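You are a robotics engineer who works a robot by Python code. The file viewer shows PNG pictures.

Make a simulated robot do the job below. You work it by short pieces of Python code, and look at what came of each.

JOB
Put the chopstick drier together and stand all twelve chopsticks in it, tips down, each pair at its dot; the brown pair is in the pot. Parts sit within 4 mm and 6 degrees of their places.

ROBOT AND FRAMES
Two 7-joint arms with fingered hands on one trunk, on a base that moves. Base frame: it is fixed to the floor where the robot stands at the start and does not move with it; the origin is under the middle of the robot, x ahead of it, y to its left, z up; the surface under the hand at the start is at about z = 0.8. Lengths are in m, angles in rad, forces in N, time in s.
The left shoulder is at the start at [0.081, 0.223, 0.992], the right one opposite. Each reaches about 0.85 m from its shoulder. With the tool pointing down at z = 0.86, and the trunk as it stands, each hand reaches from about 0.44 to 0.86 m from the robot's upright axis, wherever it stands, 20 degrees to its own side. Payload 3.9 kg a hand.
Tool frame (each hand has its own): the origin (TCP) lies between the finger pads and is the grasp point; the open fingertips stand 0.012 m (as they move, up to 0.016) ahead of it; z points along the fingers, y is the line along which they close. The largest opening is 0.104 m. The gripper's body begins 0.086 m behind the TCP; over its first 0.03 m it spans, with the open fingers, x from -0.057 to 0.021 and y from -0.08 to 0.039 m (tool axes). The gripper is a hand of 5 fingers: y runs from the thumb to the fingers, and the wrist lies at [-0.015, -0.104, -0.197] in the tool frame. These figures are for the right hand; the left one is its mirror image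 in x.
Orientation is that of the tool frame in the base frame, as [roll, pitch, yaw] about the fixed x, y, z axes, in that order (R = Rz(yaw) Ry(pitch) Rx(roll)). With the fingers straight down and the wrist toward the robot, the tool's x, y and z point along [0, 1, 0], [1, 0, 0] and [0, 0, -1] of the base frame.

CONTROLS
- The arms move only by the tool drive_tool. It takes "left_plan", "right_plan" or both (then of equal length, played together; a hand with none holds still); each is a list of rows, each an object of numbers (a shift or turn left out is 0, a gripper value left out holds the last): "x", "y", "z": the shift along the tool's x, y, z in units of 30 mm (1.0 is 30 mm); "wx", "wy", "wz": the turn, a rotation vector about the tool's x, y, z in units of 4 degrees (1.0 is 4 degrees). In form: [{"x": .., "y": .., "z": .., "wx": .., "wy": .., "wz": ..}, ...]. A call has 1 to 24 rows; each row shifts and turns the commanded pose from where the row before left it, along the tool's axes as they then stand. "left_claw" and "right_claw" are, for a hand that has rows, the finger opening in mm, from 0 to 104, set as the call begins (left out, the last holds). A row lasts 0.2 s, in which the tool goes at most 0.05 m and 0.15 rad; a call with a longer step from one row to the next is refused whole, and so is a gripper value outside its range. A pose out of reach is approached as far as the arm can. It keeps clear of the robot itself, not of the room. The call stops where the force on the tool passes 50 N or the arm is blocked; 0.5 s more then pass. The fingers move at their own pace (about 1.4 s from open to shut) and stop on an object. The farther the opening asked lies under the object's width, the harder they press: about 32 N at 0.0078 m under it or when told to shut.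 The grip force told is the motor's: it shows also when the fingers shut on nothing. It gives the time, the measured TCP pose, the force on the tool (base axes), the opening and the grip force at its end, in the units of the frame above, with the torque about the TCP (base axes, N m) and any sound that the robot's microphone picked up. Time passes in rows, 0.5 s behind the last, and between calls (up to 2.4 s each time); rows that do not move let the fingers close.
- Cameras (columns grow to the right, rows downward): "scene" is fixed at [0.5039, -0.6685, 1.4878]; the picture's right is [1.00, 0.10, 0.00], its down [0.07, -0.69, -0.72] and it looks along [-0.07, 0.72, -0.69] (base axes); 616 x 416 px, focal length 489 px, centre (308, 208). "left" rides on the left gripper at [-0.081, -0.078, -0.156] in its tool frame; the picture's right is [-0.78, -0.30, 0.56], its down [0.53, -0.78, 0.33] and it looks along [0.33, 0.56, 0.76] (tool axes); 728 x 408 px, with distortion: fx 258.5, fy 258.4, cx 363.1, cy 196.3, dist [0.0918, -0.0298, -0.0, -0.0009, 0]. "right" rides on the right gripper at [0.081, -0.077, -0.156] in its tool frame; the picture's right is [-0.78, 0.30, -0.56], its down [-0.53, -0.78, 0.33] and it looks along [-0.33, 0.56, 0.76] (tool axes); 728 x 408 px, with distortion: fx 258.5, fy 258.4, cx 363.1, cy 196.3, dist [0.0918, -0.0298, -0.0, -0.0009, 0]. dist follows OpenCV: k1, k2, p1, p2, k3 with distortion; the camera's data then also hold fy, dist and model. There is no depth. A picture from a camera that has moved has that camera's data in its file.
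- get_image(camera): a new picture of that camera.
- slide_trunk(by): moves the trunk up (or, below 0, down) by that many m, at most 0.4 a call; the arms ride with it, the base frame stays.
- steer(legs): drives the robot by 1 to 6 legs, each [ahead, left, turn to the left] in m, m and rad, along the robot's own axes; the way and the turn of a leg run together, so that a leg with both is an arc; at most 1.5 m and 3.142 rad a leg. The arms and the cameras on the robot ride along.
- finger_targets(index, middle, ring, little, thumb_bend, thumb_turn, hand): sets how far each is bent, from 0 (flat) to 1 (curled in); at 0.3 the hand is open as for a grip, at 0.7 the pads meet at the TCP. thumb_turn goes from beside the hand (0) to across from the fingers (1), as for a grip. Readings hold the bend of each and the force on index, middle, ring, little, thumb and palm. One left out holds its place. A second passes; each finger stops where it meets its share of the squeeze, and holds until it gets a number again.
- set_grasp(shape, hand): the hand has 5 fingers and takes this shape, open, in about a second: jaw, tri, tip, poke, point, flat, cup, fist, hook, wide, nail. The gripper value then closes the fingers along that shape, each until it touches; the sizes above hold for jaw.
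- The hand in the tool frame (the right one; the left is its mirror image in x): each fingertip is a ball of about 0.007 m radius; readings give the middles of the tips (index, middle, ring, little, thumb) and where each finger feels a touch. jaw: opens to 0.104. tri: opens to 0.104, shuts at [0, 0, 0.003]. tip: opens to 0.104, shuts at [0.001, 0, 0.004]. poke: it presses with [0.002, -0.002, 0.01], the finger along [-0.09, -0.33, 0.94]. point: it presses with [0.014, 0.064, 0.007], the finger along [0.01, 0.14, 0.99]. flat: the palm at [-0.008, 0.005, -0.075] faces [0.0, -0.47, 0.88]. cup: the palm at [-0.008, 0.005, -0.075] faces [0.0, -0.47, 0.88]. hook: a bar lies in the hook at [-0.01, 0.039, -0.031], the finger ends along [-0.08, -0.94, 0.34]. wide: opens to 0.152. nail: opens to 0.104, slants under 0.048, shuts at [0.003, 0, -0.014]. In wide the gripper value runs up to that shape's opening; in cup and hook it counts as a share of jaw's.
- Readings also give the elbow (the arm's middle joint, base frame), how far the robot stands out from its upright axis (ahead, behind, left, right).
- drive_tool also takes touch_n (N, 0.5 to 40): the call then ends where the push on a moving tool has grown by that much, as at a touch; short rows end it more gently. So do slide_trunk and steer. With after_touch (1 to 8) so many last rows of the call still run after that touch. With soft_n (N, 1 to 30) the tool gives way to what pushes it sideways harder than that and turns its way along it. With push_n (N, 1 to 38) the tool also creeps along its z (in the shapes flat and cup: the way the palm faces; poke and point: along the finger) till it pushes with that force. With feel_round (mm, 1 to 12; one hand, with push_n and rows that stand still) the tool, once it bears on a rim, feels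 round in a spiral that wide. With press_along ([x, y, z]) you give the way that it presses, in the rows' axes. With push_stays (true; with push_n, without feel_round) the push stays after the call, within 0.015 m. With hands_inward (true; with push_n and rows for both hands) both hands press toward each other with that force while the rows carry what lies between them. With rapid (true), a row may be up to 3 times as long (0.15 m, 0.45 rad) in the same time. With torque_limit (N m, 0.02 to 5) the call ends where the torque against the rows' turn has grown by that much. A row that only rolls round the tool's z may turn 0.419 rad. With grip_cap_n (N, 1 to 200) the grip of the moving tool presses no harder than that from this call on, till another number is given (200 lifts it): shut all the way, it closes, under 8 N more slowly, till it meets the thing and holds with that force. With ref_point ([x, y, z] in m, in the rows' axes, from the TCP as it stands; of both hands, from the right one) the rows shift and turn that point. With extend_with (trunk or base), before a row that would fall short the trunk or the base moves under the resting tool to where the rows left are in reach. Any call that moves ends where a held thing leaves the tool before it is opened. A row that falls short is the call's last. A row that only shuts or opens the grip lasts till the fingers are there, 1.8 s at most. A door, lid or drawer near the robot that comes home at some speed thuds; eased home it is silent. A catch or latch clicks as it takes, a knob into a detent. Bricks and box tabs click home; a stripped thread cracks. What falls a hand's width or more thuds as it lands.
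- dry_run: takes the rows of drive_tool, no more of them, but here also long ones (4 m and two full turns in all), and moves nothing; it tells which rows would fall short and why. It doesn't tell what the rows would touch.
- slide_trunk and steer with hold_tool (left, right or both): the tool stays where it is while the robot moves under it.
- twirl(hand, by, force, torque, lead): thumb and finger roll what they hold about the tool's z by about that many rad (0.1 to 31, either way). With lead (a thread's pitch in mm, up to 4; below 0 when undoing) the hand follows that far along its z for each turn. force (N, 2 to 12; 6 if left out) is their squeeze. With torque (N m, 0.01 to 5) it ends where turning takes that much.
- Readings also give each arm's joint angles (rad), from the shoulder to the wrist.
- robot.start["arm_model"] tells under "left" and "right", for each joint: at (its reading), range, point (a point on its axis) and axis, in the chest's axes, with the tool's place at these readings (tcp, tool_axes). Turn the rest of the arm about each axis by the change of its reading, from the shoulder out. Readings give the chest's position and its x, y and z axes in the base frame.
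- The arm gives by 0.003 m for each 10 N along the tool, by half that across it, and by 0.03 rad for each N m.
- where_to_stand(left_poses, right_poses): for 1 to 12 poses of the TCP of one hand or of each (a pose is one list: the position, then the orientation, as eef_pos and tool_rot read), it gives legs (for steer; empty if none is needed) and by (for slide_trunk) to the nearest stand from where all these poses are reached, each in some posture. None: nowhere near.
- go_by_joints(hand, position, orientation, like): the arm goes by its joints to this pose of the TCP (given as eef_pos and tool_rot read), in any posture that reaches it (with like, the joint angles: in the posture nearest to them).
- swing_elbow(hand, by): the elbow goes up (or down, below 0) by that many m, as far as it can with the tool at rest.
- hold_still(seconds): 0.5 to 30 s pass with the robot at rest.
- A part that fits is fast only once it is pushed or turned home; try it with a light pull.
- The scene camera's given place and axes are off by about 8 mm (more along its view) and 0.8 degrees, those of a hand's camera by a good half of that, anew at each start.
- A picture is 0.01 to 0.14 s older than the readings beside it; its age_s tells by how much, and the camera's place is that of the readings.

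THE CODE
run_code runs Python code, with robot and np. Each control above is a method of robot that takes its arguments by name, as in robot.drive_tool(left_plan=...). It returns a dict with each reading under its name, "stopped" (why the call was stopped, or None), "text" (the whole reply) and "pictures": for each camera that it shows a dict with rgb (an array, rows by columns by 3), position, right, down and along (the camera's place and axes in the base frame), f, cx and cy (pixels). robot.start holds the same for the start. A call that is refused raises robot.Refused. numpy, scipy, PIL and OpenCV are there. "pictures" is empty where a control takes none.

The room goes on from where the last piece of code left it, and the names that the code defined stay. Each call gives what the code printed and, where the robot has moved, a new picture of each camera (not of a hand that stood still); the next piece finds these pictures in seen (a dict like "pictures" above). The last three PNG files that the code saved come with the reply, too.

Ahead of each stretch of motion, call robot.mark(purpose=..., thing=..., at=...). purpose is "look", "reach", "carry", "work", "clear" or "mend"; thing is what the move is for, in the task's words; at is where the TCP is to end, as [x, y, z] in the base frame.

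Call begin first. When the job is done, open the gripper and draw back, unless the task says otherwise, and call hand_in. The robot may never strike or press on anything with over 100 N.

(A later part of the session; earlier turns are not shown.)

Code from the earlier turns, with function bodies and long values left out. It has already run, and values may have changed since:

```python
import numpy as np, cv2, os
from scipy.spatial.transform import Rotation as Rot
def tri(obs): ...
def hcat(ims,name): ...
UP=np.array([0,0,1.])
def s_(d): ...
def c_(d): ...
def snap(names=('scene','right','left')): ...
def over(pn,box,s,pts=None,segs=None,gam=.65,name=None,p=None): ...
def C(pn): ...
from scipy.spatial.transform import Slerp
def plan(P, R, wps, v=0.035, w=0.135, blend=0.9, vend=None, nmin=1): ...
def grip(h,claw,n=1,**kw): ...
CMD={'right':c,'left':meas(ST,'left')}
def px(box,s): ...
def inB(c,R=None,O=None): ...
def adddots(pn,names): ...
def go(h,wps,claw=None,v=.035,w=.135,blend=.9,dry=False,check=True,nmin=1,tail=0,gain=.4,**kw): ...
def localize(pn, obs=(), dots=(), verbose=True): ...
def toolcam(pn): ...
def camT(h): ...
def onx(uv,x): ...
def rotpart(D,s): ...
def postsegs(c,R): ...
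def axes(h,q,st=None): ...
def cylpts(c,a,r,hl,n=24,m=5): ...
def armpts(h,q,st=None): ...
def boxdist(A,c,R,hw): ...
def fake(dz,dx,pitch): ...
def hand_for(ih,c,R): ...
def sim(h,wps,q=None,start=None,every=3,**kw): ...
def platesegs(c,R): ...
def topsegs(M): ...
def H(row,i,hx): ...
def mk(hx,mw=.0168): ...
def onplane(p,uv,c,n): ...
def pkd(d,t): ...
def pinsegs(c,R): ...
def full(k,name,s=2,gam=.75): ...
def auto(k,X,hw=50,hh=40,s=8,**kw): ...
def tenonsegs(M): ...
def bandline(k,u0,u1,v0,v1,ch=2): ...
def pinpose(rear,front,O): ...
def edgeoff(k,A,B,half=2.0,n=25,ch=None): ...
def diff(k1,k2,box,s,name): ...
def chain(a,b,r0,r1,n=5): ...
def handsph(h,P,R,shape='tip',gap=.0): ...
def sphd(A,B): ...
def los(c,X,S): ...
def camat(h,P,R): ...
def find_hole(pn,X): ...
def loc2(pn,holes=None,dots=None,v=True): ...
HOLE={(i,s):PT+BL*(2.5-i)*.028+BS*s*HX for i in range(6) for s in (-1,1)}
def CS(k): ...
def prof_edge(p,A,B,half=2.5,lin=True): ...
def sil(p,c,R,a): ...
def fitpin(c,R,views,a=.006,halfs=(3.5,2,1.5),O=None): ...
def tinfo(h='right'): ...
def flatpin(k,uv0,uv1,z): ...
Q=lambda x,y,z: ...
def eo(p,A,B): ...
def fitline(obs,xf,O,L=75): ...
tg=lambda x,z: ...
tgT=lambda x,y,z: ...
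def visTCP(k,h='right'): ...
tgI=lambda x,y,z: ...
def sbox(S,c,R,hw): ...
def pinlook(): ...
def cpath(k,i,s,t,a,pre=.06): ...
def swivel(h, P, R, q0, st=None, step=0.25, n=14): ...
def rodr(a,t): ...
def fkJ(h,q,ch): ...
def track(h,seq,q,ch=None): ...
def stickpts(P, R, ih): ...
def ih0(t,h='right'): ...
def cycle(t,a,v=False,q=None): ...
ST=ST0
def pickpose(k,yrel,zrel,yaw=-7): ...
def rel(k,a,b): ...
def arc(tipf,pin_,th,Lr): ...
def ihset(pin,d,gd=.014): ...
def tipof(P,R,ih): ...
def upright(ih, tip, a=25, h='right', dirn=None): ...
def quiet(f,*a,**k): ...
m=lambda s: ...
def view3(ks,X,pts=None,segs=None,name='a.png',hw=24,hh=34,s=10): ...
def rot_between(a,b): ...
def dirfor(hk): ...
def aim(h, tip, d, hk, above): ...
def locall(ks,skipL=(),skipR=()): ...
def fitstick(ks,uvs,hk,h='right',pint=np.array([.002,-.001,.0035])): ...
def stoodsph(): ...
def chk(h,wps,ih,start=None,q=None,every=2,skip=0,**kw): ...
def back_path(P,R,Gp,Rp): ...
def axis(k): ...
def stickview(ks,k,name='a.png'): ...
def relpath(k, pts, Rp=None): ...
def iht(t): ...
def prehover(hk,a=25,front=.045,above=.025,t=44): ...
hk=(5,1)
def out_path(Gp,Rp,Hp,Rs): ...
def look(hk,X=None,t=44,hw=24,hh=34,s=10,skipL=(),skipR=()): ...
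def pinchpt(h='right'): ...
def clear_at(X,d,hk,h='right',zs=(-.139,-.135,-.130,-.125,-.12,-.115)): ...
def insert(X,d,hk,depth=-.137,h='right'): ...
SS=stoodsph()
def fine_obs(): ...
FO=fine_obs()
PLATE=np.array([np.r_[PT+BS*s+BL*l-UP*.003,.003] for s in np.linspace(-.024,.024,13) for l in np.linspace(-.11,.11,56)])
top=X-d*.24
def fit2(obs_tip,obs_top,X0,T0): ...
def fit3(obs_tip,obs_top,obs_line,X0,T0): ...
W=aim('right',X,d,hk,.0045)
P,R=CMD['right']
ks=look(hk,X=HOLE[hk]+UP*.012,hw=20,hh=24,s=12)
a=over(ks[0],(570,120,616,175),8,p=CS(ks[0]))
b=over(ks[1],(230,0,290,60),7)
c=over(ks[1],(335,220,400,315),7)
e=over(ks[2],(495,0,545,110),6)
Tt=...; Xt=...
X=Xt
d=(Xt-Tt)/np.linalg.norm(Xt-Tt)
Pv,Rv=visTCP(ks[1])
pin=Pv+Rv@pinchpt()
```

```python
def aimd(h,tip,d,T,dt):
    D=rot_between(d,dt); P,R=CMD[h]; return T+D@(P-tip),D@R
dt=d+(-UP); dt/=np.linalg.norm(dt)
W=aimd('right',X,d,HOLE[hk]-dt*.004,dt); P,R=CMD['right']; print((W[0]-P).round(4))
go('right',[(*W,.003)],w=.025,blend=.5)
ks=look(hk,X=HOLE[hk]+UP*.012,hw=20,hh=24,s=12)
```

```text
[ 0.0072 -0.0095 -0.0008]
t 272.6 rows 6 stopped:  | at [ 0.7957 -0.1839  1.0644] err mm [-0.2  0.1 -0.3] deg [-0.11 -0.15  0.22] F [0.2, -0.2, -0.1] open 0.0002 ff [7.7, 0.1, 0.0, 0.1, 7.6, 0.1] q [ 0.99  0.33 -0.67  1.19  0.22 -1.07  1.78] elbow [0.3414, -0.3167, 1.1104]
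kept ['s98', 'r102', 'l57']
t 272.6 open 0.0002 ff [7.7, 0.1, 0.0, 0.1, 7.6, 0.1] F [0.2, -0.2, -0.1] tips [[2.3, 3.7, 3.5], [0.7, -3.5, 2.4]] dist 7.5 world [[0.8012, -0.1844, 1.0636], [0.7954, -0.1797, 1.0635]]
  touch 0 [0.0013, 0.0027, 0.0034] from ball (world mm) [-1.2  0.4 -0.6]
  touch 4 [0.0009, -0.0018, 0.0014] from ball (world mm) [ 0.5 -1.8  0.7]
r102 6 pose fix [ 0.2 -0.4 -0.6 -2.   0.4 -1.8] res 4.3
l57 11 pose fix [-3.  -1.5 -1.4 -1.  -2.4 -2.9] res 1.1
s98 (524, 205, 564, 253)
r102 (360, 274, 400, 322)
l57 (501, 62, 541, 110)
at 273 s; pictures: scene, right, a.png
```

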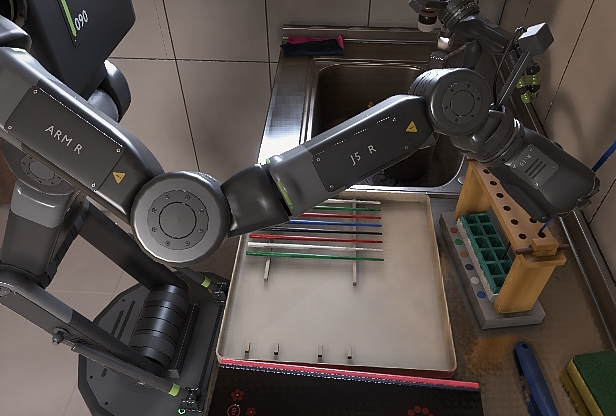

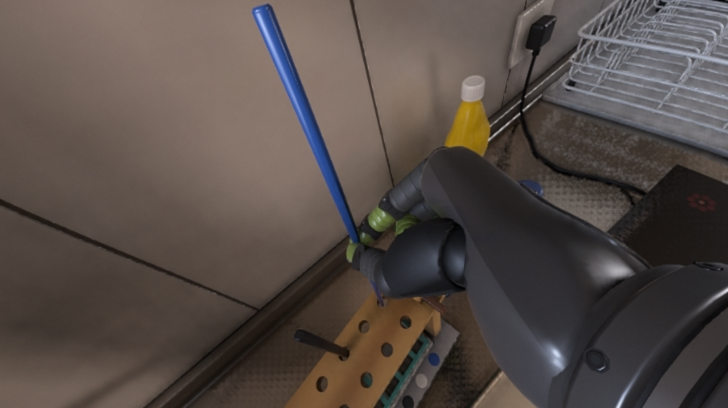

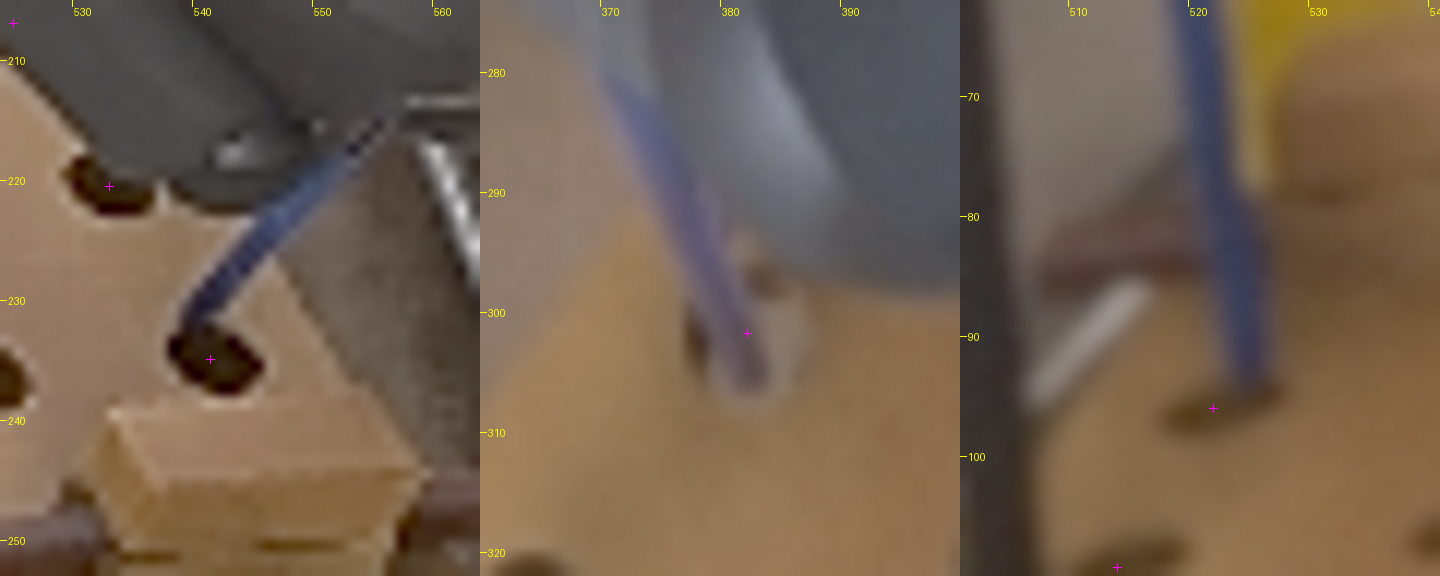

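```python
Xt,Tt=fit3([(ks[2],np.array([525.3,94.5])),(ks[1],np.array([382.7,305.8]))],[(ks[1],np.array([261.5,8.]))],[(ks[0],(540.5,231)),(ks[0],(547,223)),(ks[2],(520.3,64))],X,top)
print(inB(Xt,O=HOLE[hk]),inB(Tt,O=HOLE[hk])); X=Xt; d=(Xt-Tt)/np.linalg.norm(Xt-Tt); print(np.degrees(np.arccos(-d[2])))
o=inB(Xt,O=HOLE[hk]); assert np.hypot(o[0],o[1])<7 and 1<o[2]<8
W1=aimd('right',X,d,HOLE[hk]+UP*.0025,d); W2=aimd('right',X,d,HOLE[hk]-UP*.009,d)
go('right',[(*W1,.002),(*W2,.003)],blend=.3)
ks=look(hk,X=HOLE[hk]+UP*.012,hw=20,hh=24,s=12)
```

```text
res [-0.3 -0.3  0.3  0.1  0.   0.1  0.4 -0.1  0.1  0.2]
[-3.8  2.7  3.4] [ 27.5 -31.  238.7]
11.06619364934103
t 274.5 rows 7 stopped:  | at [ 0.7988 -0.1869  1.0535] err mm [-1.3 -1.   1.3] deg [-0.07 -0.09  0.13] F [0.2, 0.3, 0.0] open 0.0002 ff [7.6, 0.1, 0.0, 0.1, 7.7, 0.1] q [ 0.99  0.34 -0.69  1.16  0.22 -1.03  1.79] elbow [0.3397, -0.3178, 1.1077]
kept ['s99', 'r103', 'l58']
t 274.5 open 0.0002 ff [7.6, 0.1, 0.0, 0.1, 7.7, 0.1] F [0.2, 0.3, 0.0] tips [[2.3, 3.7, 3.5], [0.7, -3.5, 2.4]] dist 7.5 world [[0.8043, -0.1874, 1.0527], [0.7985, -0.1827, 1.0526]]
  touch 0 [0.0023, 0.0031, 0.0042] from ball (world mm) [ 0.1  0.8 -0.4]
  touch 4 [0.0018, -0.0022, 0.0024] from ball (world mm) [ 1.4 -0.6  0.8]
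r103 4 pose fix [-0.2 -0.3 -0.3 -1.9 -0.4 -0.7] res 4.4
l58 12 pose fix [-2.9 -1.7 -2.5 -0.8 -2.5 -2.9] res 4.2
s99 (524, 205, 564, 253)
r103 (358, 275, 398, 323)
l58 (501, 62, 541, 110)
at 274 s; pictures: scene, right, a.png
```

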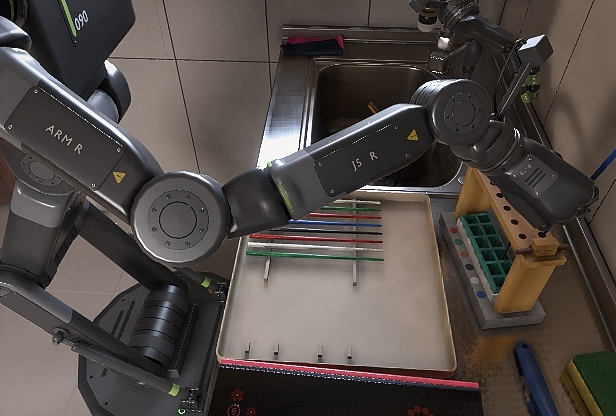

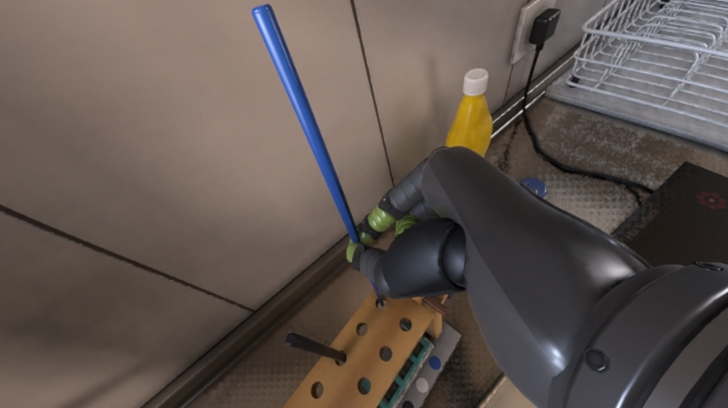

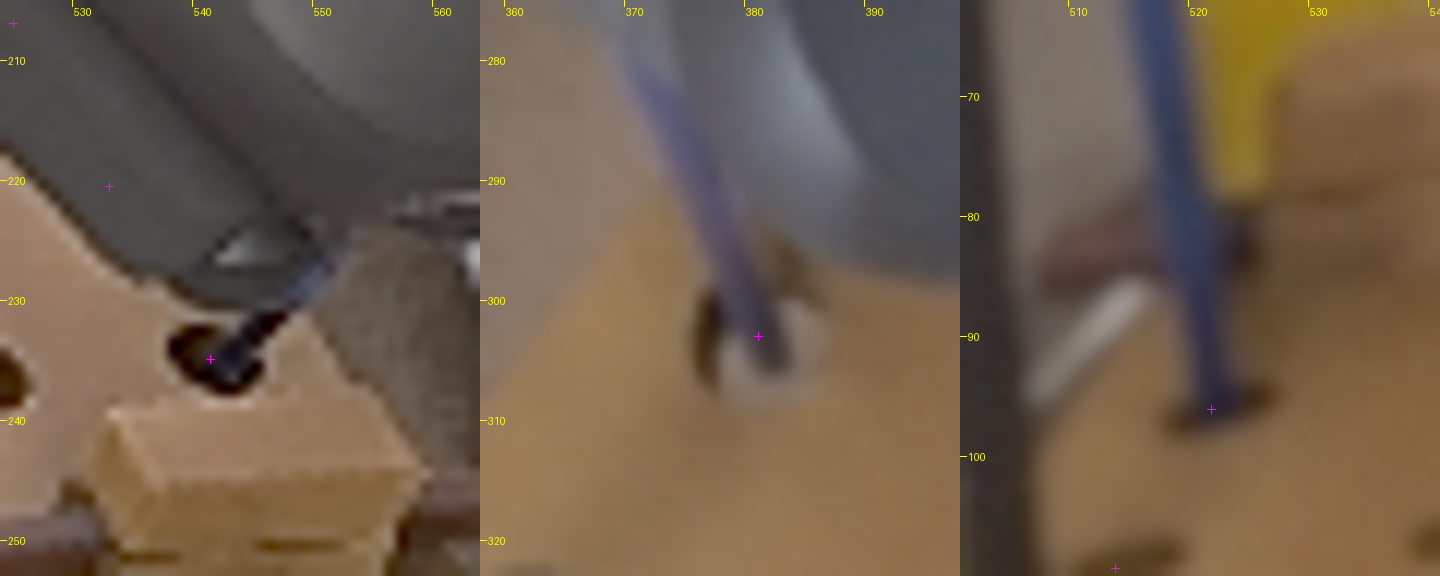

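```python
Xt,Tt=fit3([(ks[1],np.array([382.3,304.3]))],[(ks[1],np.array([261.5,8.]))],[(ks[0],(543,234.7)),(ks[0],(546,231.7)),(ks[2],(517.5,64)),(ks[2],(522,95))],X-UP*.011,Tt-UP*.011)
print(inB(Xt,O=HOLE[hk]),inB(Tt,O=HOLE[hk])); X=Xt; d=(Xt-Tt)/np.linalg.norm(Xt-Tt); print(np.degrees(np.arccos(-d[2])))
Pv,Rv=visTCP(ks[1]); off=CMD['right'][0]-Pv; print(off)
for z in (-.03,-.055,-.06,-.065,-.07,-.074):
    Pn,Rn=aim('right',X,d,hk,z); S=handsph('right',Pn-off,Rn,gap=.016); print(z,inB(Pn-off,O=HOLE[hk]),[round(float(sphd(S,o))*1e3,1) for o in (SS,FO,PLATE)])
```

```text
res [ 0.2  0.  -0.  -0.  -0.2  0.2 -0.1  0.4 -0.1]
[ 0.3 -0.4 -6.8] [ 20.1 -28.1 230.2]
8.156097675847965
[ 0.0016 -0.0006 -0.0023]
-0.03 [ 1.4 -1.8 68. ] [26.8, 37.4, 49.1]
-0.055 [ 1.2 -1.8 43. ] [27.6, 17.1, 24.4]
-0.06 [ 1.1 -1.8 38. ] [27.8, 13.5, 19.5]
-0.065 [ 1.1 -1.8 33. ] [28.0, 8.7, 14.7]
-0.07 [ 1.  -1.8 28. ] [28.2, 4.0, 9.9]
-0.074 [ 1.  -1.8 24. ] [28.3, 0.3, 6.2]
at 274 s; pictures: none, as the robot has not moved
```

```python
a=over(ks[0],(570,140,616,200),12,p=CS(ks[0]),segs=[(Xt,Tt)],name='a.png')
```

```text
at 274 s; pictures: a.png
```

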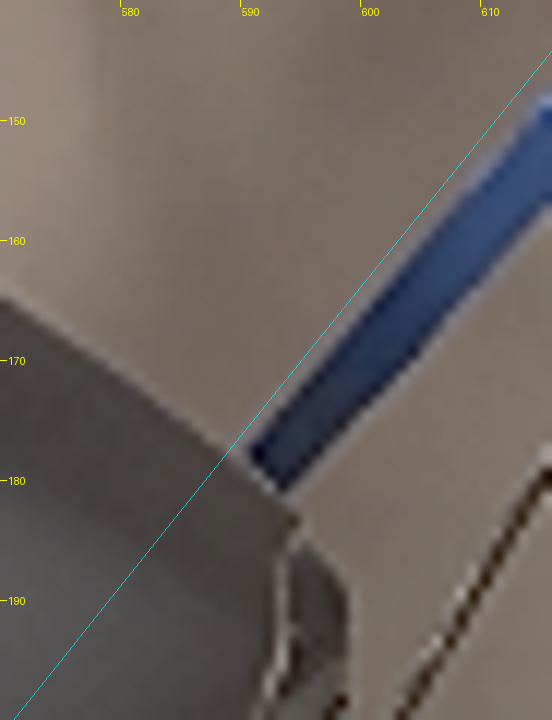

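```python
Xt,Tt=fit3([(ks[1],np.array([382.3,304.3]))],[(ks[1],np.array([261.5,8.]))],[(ks[0],(543,234.7)),(ks[0],(592.2,179.2)),(ks[0],(615.5,152.8)),(ks[2],(517.5,64)),(ks[2],(522,95))],X,Tt)
print(inB(Xt,O=HOLE[hk]),inB(Tt,O=HOLE[hk])); X=Xt; d=(Xt-Tt)/np.linalg.norm(Xt-Tt); print(np.degrees(np.arccos(-d[2])))
dt=dirfor(hk); dm=(d+dt)/np.linalg.norm(d+dt)
W1=aimd('right',X,d,HOLE[hk]-UP*.003+dm*.015,dm); W2=aim('right',X,d,hk,-.03); W3=aim('right',X,d,hk,-.06)
S=handsph('right',W3[0]-off,W3[1],gap=.016); print([round(float(sphd(S,o))*1e3,1) for o in (SS,FO,PLATE)])
go('right',[(*W1,.005),(*W2,.005),(*W3,.006)],w=.025,blend=.5)
ks=snap(); tinfo(); locall(ks,[(3,1),(4,1),(5,1)],[(3,1),(4,1),(5,1),(5,-1)])
a=over(ks[0],(470,100,616,330),4,p=CS(ks[0])); b=over(ks[2],(470,0,620,180),5); hcat([a,b],'a.png')
```

```text
res [ 0.5  0.3  0.  -0.1 -0.3  0.   0.1  0.5  0.4 -0.2]
[ 0.1 -0.4 -7.2] [ 26.8 -31.5 228.5]
9.85131895141325
[27.3, 13.5, 19.8]
t 277.7 rows 13 stopped:  | at [ 0.7865 -0.1752  1.0022] err mm [-0.3  0.5  0.7] deg [ 0.05  0.29 -0.12] F [-0.3, 0.3, 0.0] open 0.0002 ff [7.6, 0.0, 0.0, 0.1, 7.6, 0.1] q [ 0.84  0.32 -0.73  1.2  -0.08 -0.9   1.94] elbow [0.3148, -0.3162, 1.0668]
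kept ['s100', 'r104', 'l59']
t 277.7 open 0.0002 ff [7.6, 0.0, 0.0, 0.1, 7.6, 0.1] F [-0.3, 0.3, 0.0] tips [[2.3, 3.7, 3.5], [0.7, -3.5, 2.4]] dist 7.5 world [[0.7921, -0.1757, 1.0022], [0.7863, -0.1711, 1.0009]]
  touch 0 [0.0016, 0.0027, 0.0031] from ball (world mm) [-1.2  0.3 -0.4]
  touch 4 [0.0005, -0.002, 0.0017] from ball (world mm) [ 0.3 -1.6  0.4]
r104 4 pose fix [ 0.4  0.1  0.2 -0.6 -0.1  0. ] res 0.4
l59 12 pose fix [-2.3 -1.6 -2.7 -0.6 -2.8 -3. ] res 7.9
at 278 s; pictures: scene, right, a.png
```

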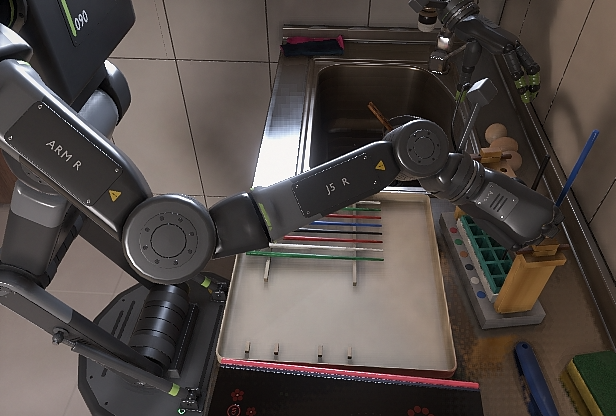

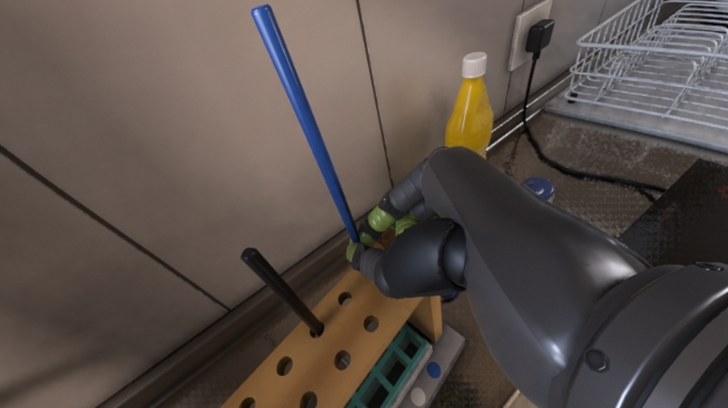

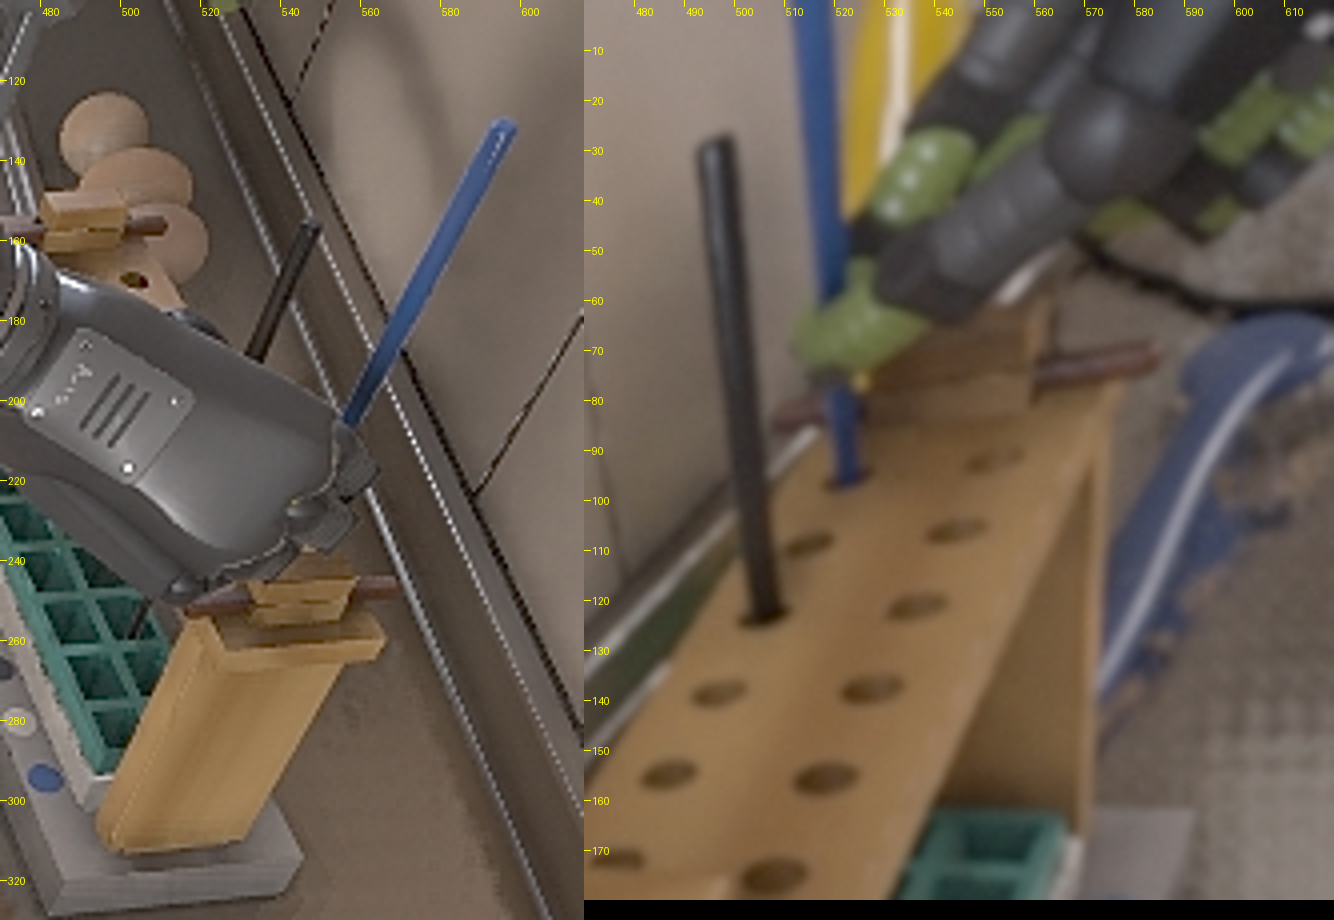

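```python
Xt,Tt=fit3([],[(ks[1],np.array([261.5,8.])),(ks[0],np.array([596.3,130.5]))],[(ks[0],(558,204)),(ks[2],(515.8,5)),(ks[2],(522.6,95)),(ks[1],(355,240))],HOLE[hk]-UP*.06,HOLE[hk]+UP*.18)
print(inB(Xt,O=HOLE[hk]),inB(Tt,O=HOLE[hk])); X=Xt; d=(Xt-Tt)/np.linalg.norm(Xt-Tt); print(np.degrees(np.arccos(-d[2])),'at grid top',inB(X+d*(.11+inB(X,O=HOLE[hk])[2]/1e3),O=HOLE[hk]))
Pv,Rv=visTCP(ks[1]); print(inB(Pv+Rv@pinchpt(),O=HOLE[hk]))
```

```text
res [-0.1 -0.1 -0.2  0.8  0.7  0.4  0.4 -0.3  0. ]
[ -1.7   2.  -61.6] [  2.6  -0.3 177.9]
1.1786327288994258 at grid top [  -2.6    2.5 -109.9]
[ 1.8  0.3 36.1]
at 278 s; pictures: none, as the robot has not moved
```

```python
P,R=CMD['right']
go('right',[(P-UP*.005,R)],v=.003,blend=0,grip_cap_n=1.5,tail=2); tinfo()
r=grip('right',15,n=1)
print([l for l in r['text'].split('\n') if not l.startswith(('left_','right_','chest','stands','robot','trunk','right j'))])
ks=snap(); locall(ks,[(3,1),(4,1),(5,1)],[(3,1),(4,1),(5,1),(5,-1)])
a=over(ks[0],(470,100,616,330),4,p=CS(ks[0])); b=over(ks[2],(470,0,620,180),5); hcat([a,b],'a.png')
```

```text
t 279.0 rows 4 stopped:  | at [ 0.7865 -0.1739  0.9978] err mm [-0.2  1.6  1. ] deg [ 0.03  0.17 -0.07] F [-0.1, 0.8, -0.1] open 0.0 ff [1.1, 0.1, 0.0, 0.1, 1.0, 0.0] q [ 0.84  0.32 -0.73  1.2  -0.08 -0.9   1.95] elbow [0.3157, -0.3139, 1.0689]
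t 279.0 open 0.0 ff [1.1, 0.1, 0.0, 0.1, 1.0, 0.0] F [-0.1, 0.8, -0.1] tips [[1.6, 5.1, 4.4], [0.8, -5.9, 2.0]] dist 11.3 world [[0.7932, -0.1755, 0.9968], [0.7847, -0.168, 0.9966]]
  touch 0 [0.0014, 0.0026, 0.0034] from ball (world mm) [-2.2  1.5  0.2]
  touch 4 [0.0008, -0.003, 0.0023] from ball (world mm) [ 1.9 -2.2  0.1]
t 280.4 stopped: None open 0.0141 grip 0.0 ff [0.1, 0.0, 0.0, 0.0, 0.1, 0.0] F [0.3, -0.6, -0.2] 
  tips [[0.0011, 0.0147, 0.004], [-0.0092, -0.0043, -0.0479], [0.0, -0.0145, 0.0032]] {}
['time: 280.4']
kept ['s101', 'r105', 'l60']
r105 4 pose fix [ 0.2 -0.4 -0.3 -1.9 -0.9 -1. ] res 3.3
l60 11 pose fix [-2.8 -1.6 -1.9 -0.8 -2.6 -3. ] res 1.7
at 280 s; pictures: scene, right, a.png
```

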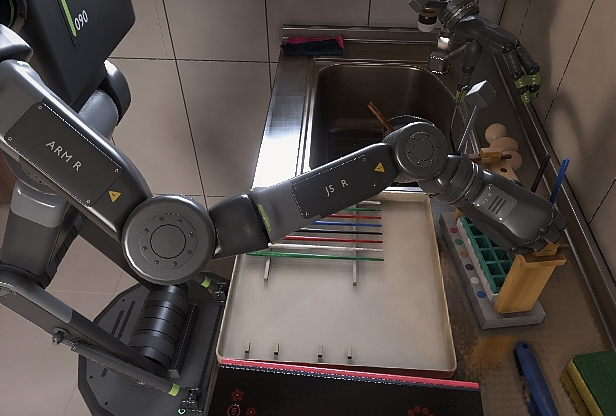

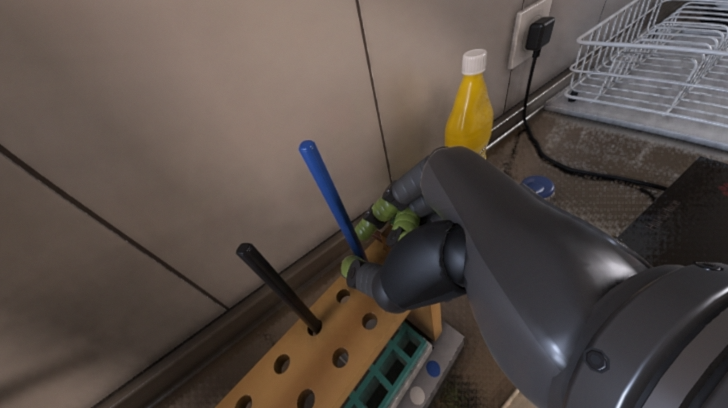

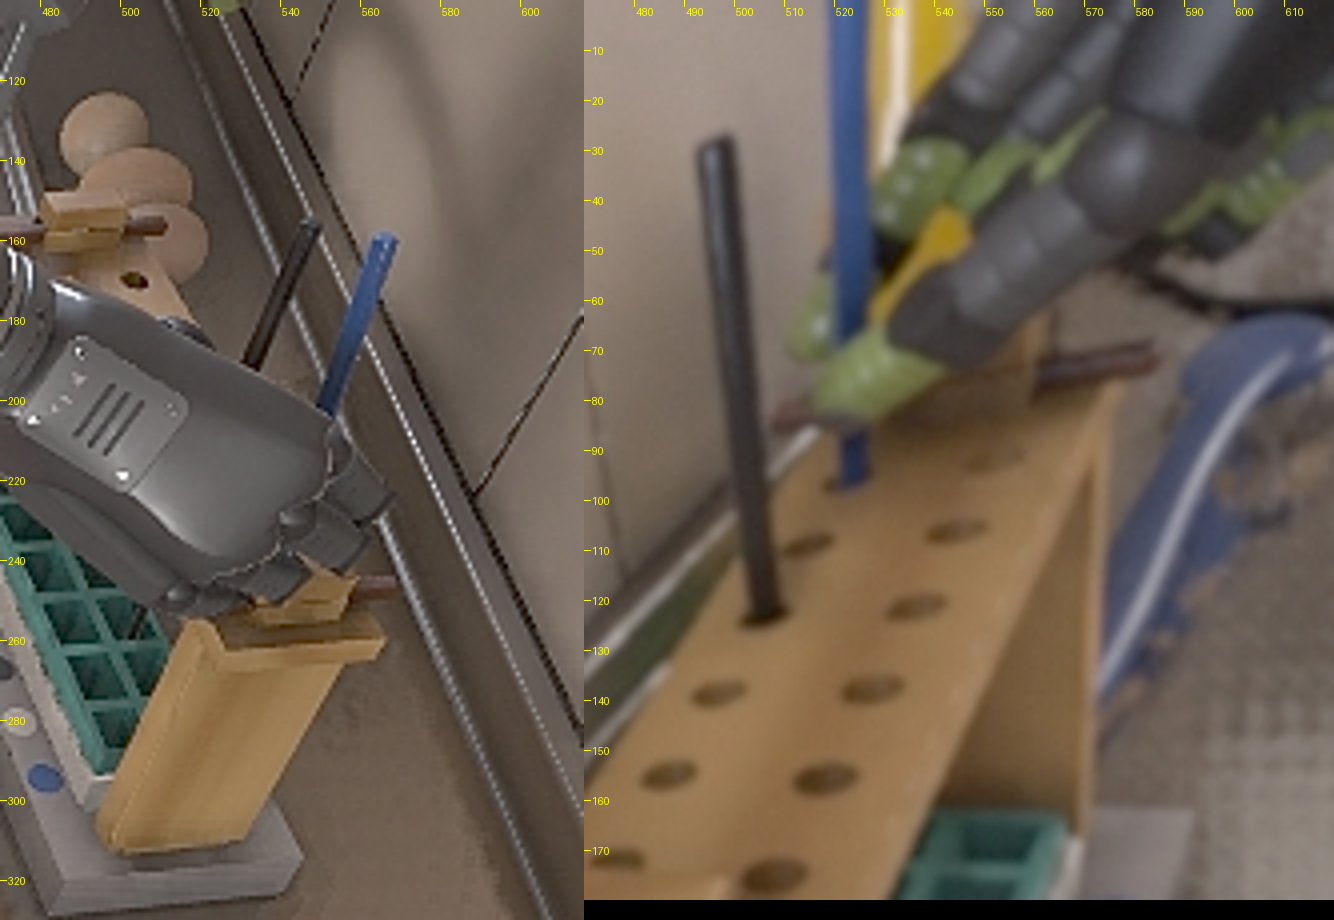

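```python
Tb,res=tri([(CS(ks[0]),np.array([566.2,159.5])),(C(ks[1]),np.array([307.,145.5]))]); print('blue top',inB(Tb,O=HOLE[hk]),res.round(1))
Tk,res=tri([(CS(ks[0]),np.array([547.7,156.3])),(C(ks[1]),np.array([244.5,248.])),(C(ks[2]),np.array([496.,28.5]))]); print('black top',inB(Tk,O=HOLE[(3,1)]),res.round(1))
a=over(ks[1],(220,125,400,300),5,name='a.png')
```

```text
blue top [ -9.6   9.9 129. ] [-0.4  0.5 -0.2 -0.2]
black top [-0.1 -1.  97.2] [ 0.3  0.3 -0.   0.2  0.  -0.2]
at 280 s; pictures: a.png
```

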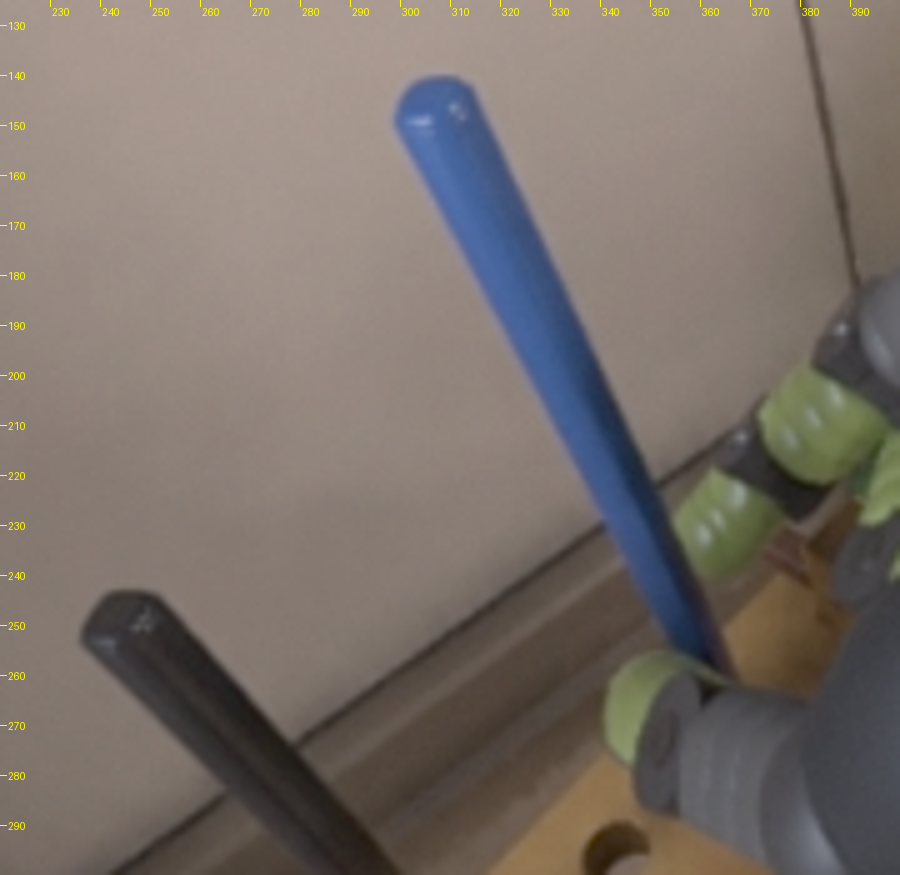

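```python
Xt,Tt=fit3([],[(ks[1],np.array([307.,145.5])),(ks[0],np.array([566.2,159.5]))],[(ks[0],(552,202)),(ks[2],(523,5)),(ks[2],(524,95)),(ks[1],(360,255))],HOLE[hk]-UP*.11,Tb)
print(inB(Xt,O=HOLE[hk]),inB(Tt,O=HOLE[hk])); X=Xt; d=(Xt-Tt)/np.linalg.norm(Xt-Tt)
Pv,Rv=visTCP(ks[1]); off=CMD['right'][0]-Pv; print(off)
IHg=ihset([.0006,0,.0036],[-c_(42),0,s_(42)],.014)
Pg,Rg=upright(IHg,X,25,dirn=d); Pg=Pg+off; P,R=CMD['right']; print(np.degrees(Rot.from_matrix(Rg@R.T).as_rotvec()),Pg-P)
mid=(Pg+d*.06,Slerp([0,1],Rot.from_matrix([R,Rg]))(.3).as_matrix()); print(mid[0]-P)
K=np.array([np.r_[X-d*s,.0036] for s in np.linspace(.1,.24,40)])
for Pi,Ri in plan(P,R,[(*mid,.012),(Pg,Rg,.018)],w=.05,blend=.6):
    S=handsph('right',Pi-off,Ri,gap=.014); print(inB(Pi-off,O=HOLE[hk]),[round(float(sphd(S,o))*1e3,1) for o in (K,SS,FO)])
```

```text
res [-0.1 -0.1 -0.   0.4  0.5  0.1  0.3 -0.2  0. ]
[   4.3   -6.  -109.9] [ -9.1   9.7 128.7]
[ 0.0024  0.0008 -0.0021]
[ 0.0013  1.9565 -0.2852] [-0.0102  0.0064  0.0832]
[-0.0061  0.0032  0.0234]
[-3.6  0.2 38.6] [0.0, 28.1, 14.0]
[-6.   2.1 48.9] [1.8, 27.1, 23.0]
[-8.   3.9 61.2] [3.3, 25.9, 32.9]
[-9.   5.  77.3] [3.4, 24.7, 47.2]
[-10.    6.1  93.8] [3.5, 23.5, 62.6]
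[-10.9   7.1 109.8] [3.4, 23.7, 78.1]
[-11.3   7.6 117.1] [3.4, 25.7, 85.3]
at 280 s; pictures: none, as the robot has not moved
```

```python
robot.mark(purpose='mend',thing='blue chopstick',at=Pg.tolist())
go('right',[(*mid,.012),(Pg,Rg,.018)],w=.05,blend=.6)
ks=snap(); locall(ks,[(3,1),(4,1),(5,1)],[(3,1),(4,1),(5,1),(5,-1)]); tinfo()
Pv,Rv=visTCP(ks[1]); TW=Pv+np.array(ST['right_fingertips'])@Rv.T; pts=dict(i=TW[0],t=TW[4],m=(TW[0]+TW[4])/2)
a=over(ks[1],(320,205,410,310),8,pts=pts,segs=[(X,Tt)]); b=over(ks[2],(480,0,560,110),7,pts=pts,segs=[(X,Tt)]); hcat([a,b],'a.png'); print(inB(pts['m'],O=HOLE[hk]))
```

```text
t 282.3 rows 7 stopped:  | at [ 0.7761 -0.1683  1.079 ] err mm [-0.3  0.2 -1.4] deg [ 0.12 -0.12  0.18] F [0.2, 0.1, 0.1] open 0.0142 ff [0.0, 0.1, 0.0, 0.0, 0.0, 0.0] q [ 0.94  0.35 -0.72  1.36  0.06 -1.13  1.85] elbow [0.3321, -0.3253, 1.0985]
kept ['s102', 'r106', 'l61']
r106 4 pose fix [ 1.2  0.9 -0.2 -1.9  0.5 -0.5] res 0.6
l61 12 pose fix [-2.7 -2.1 -2.9 -0.8 -2.5 -2.9] res 1.9
t 282.3 open 0.0142 ff [0.0, 0.1, 0.0, 0.0, 0.0, 0.0] F [0.2, 0.1, 0.1] tips [[1.1, 14.7, 4.0], [0.0, -14.5, 3.2]] dist 29.2 world [[0.7879, -0.178, 1.0785], [0.7696, -0.1554, 1.0757]]
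[ -7.8   8.9 114.3]
at 282 s; pictures: scene, right, a.png
```

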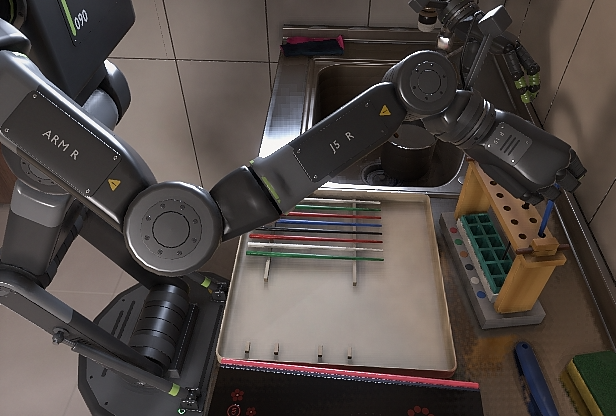

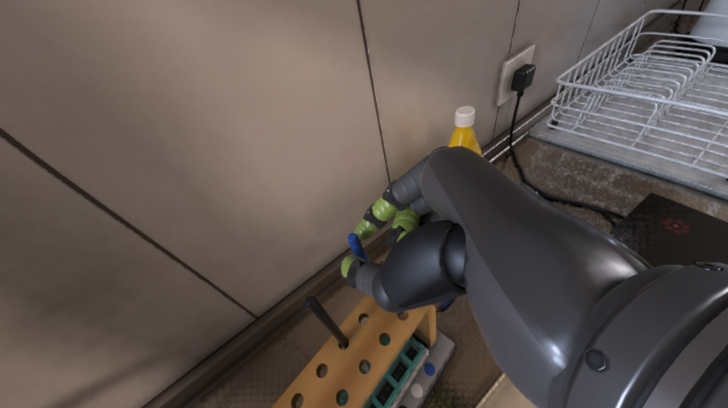

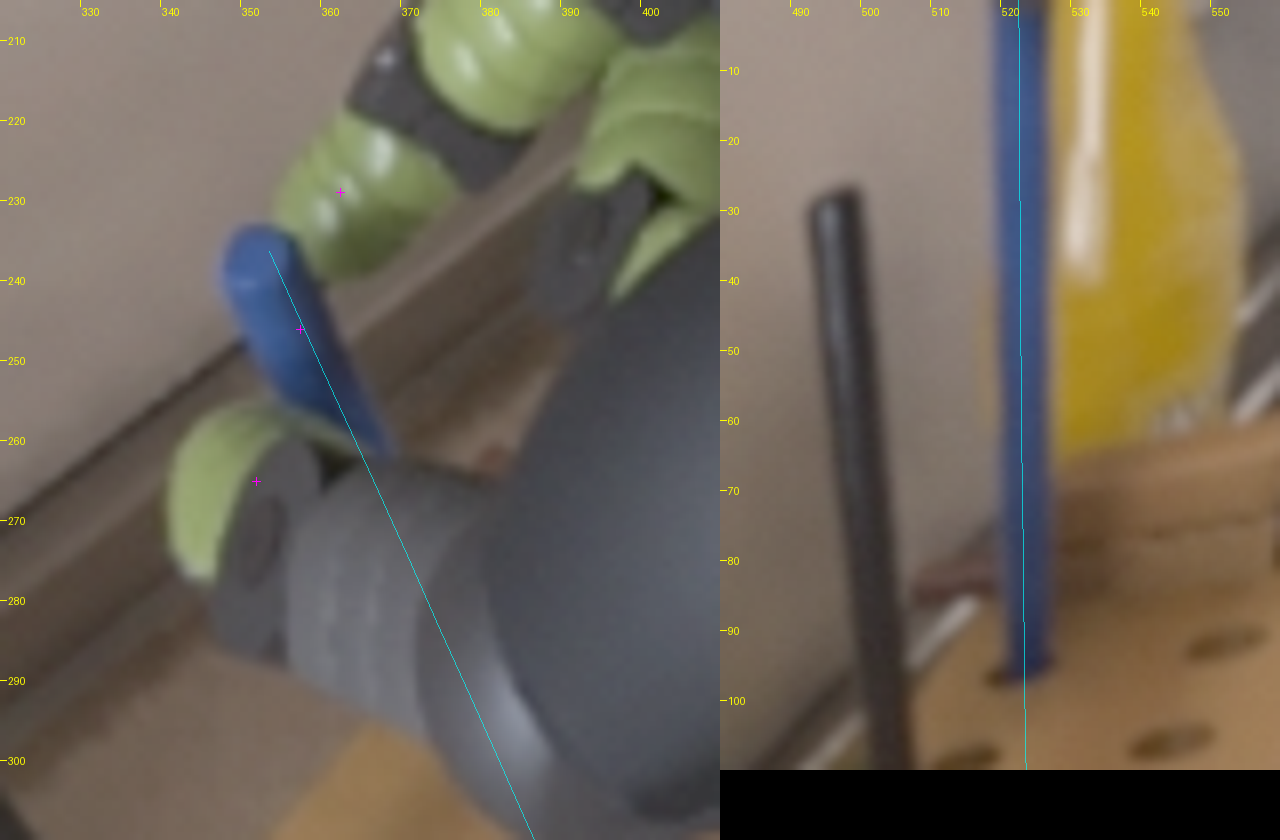

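```python
grip('right',0,n=2,grip_cap_n=5); tinfo()
P,R=CMD['right']; W=aim('right',X,d,hk,-.106)
go('right',[(P-d*.004,R,.004),(*W,.004)],w=.03,blend=.4)
ks=snap(); locall(ks,[(3,1),(4,1),(5,1)],[(3,1),(4,1),(5,1),(5,-1)]); tinfo()
Pv,Rv=visTCP(ks[1]); pin=Pv+Rv@pinchpt(); print(inB(pin,O=HOLE[hk]))
sg=[(pin,HOLE[hk])]
a=over(ks[0],(520,180,580,260),8,segs=sg,p=CS(ks[0])); b=over(ks[2],(490,0,550,110),7,segs=sg); hcat([a,b],'a.png')
```

```text
t 283.9 stopped: None open 0.0029 grip 5.2 ff [5.4, 0.1, 0.0, 0.1, 5.4, 0.0] F [0.2, 0.6, 0.3] 
  tips [[0.0017, 0.0066, 0.004], [-0.0095, -0.0026, -0.0546], [-0.0006, -0.0102, 0.0034]] {'right_touch': [[0.0005, 0.0019, 0.0041], None, None, None, [-0.0002, -0.0056, 0.0022]]}
t 283.9 open 0.0029 ff [5.4, 0.1, 0.0, 0.1, 5.4, 0.0] F [0.2, 0.6, 0.3] tips [[1.7, 6.6, 4.0], [-0.6, -10.2, 3.4]] dist 17.0 world [[0.7838, -0.1716, 1.0781], [0.7724, -0.1594, 1.0754]]
  touch 0 [0.0005, 0.0019, 0.0041] from ball (world mm) [-3.3  3.3 -1.4]
  touch 4 [-0.0002, -0.0056, 0.0022] from ball (world mm) [ 2.1 -4.   1.5]
t 285.6 rows 6 stopped:  | at [ 0.7878 -0.1773  1.0839] err mm [ 0.4 -2.2 -0.7] deg [-0.24 -0.3   0.08] F [0.4, -0.1, -0.3] open 0.0006 ff [4.9, 0.0, 0.1, 0.0, 4.9, 0.0] q [ 1.    0.34 -0.69  1.26  0.17 -1.14  1.78] elbow [0.3389, -0.3193, 1.1121]
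kept ['s103', 'r107', 'l62']
r107 5 pose fix [-0.1 -0.5  0.3 -1.  -0.2 -0.8] res 4.6
l62 11 pose fix [-3.1 -1.9 -1.5 -1.  -2.5 -2.9] res 1.2
t 285.6 open 0.0006 ff [4.9, 0.0, 0.1, 0.0, 4.9, 0.0] F [0.4, -0.1, -0.3] tips [[0.9, 6.5, 4.5], [-0.6, -10.2, 3.4]] dist 16.8 world [[0.7948, -0.1802, 1.0815], [0.7834, -0.1679, 1.0811]]
  touch 0 [0.001, 0.002, 0.0034] from ball (world mm) [-3.3  3.2  0.8]
  touch 4 [0.0001, -0.0048, 0.0032] from ball (world mm) [ 3.5 -4.1  0.7]
[  1.3   1.4 118.2]
at 286 s; pictures: scene, right, a.png
```

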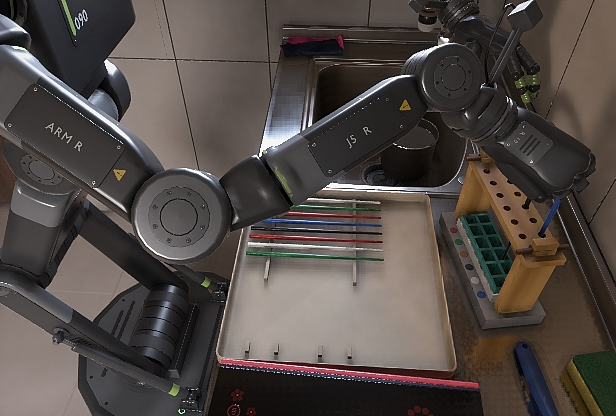

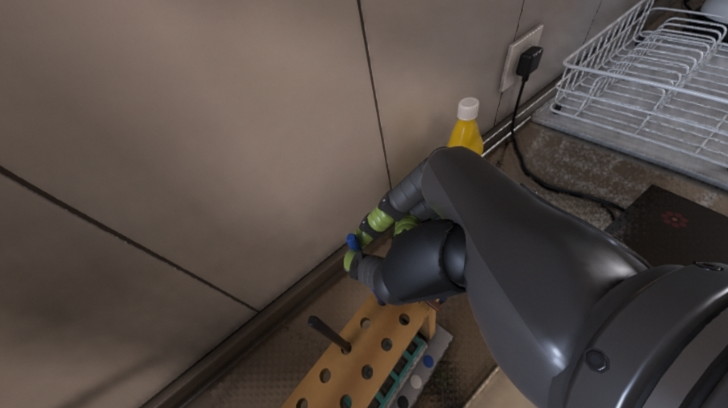

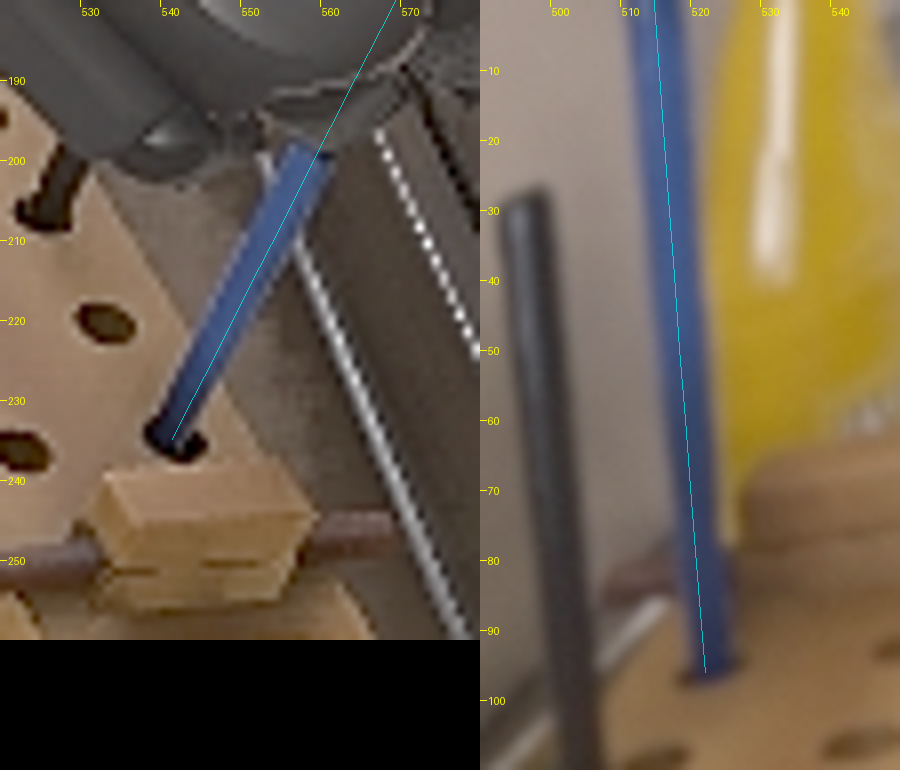

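```python
P,R=CMD['right']
go('right',[(P-UP*.033,R)],v=.005,blend=0,touch_n=2.5); tinfo()
ks=snap(); locall(ks,[(3,1),(4,1),(5,1)],[(3,1),(4,1),(5,1),(5,-1)])
a=over(ks[0],(470,100,616,330),4,p=CS(ks[0])); b=over(ks[2],(470,0,620,180),5); hcat([a,b],'a.png')
```

```text
t 287.7 rows 7 stopped:  | at [ 0.7869 -0.177   1.0517] err mm [-0.7 -1.   0.4] deg [-0.21 -0.23  0.08] F [-0.4, 0.2, -0.2] open 0.0006 ff [4.9, 0.0, 0.1, 0.0, 4.9, 0.1] q [ 0.95  0.33 -0.69  1.24  0.13 -1.08  1.81] elbow [0.3331, -0.3145, 1.0987]
t 287.7 open 0.0006 ff [4.9, 0.0, 0.1, 0.0, 4.9, 0.1] F [-0.4, 0.2, -0.2] tips [[0.9, 6.5, 4.5], [-0.6, -10.2, 3.4]] dist 16.8 world [[0.7939, -0.1799, 1.0494], [0.7825, -0.1676, 1.0489]]
  touch 0 [0.0013, 0.0019, 0.0042] from ball (world mm) [-2.7  3.7  0.5]
  touch 4 [-0.0005, -0.0046, 0.0032] from ball (world mm) [ 3.3 -4.5  0.2]
kept ['s104', 'r108', 'l63']
r108 5 pose fix [-0.2 -0.5  0.4 -2.2 -0.5 -0.9] res 4.1
l63 11 pose fix [-2.9 -1.8 -1.6 -1.  -2.6 -2.9] res 1.1
at 288 s; pictures: scene, right, a.png
```

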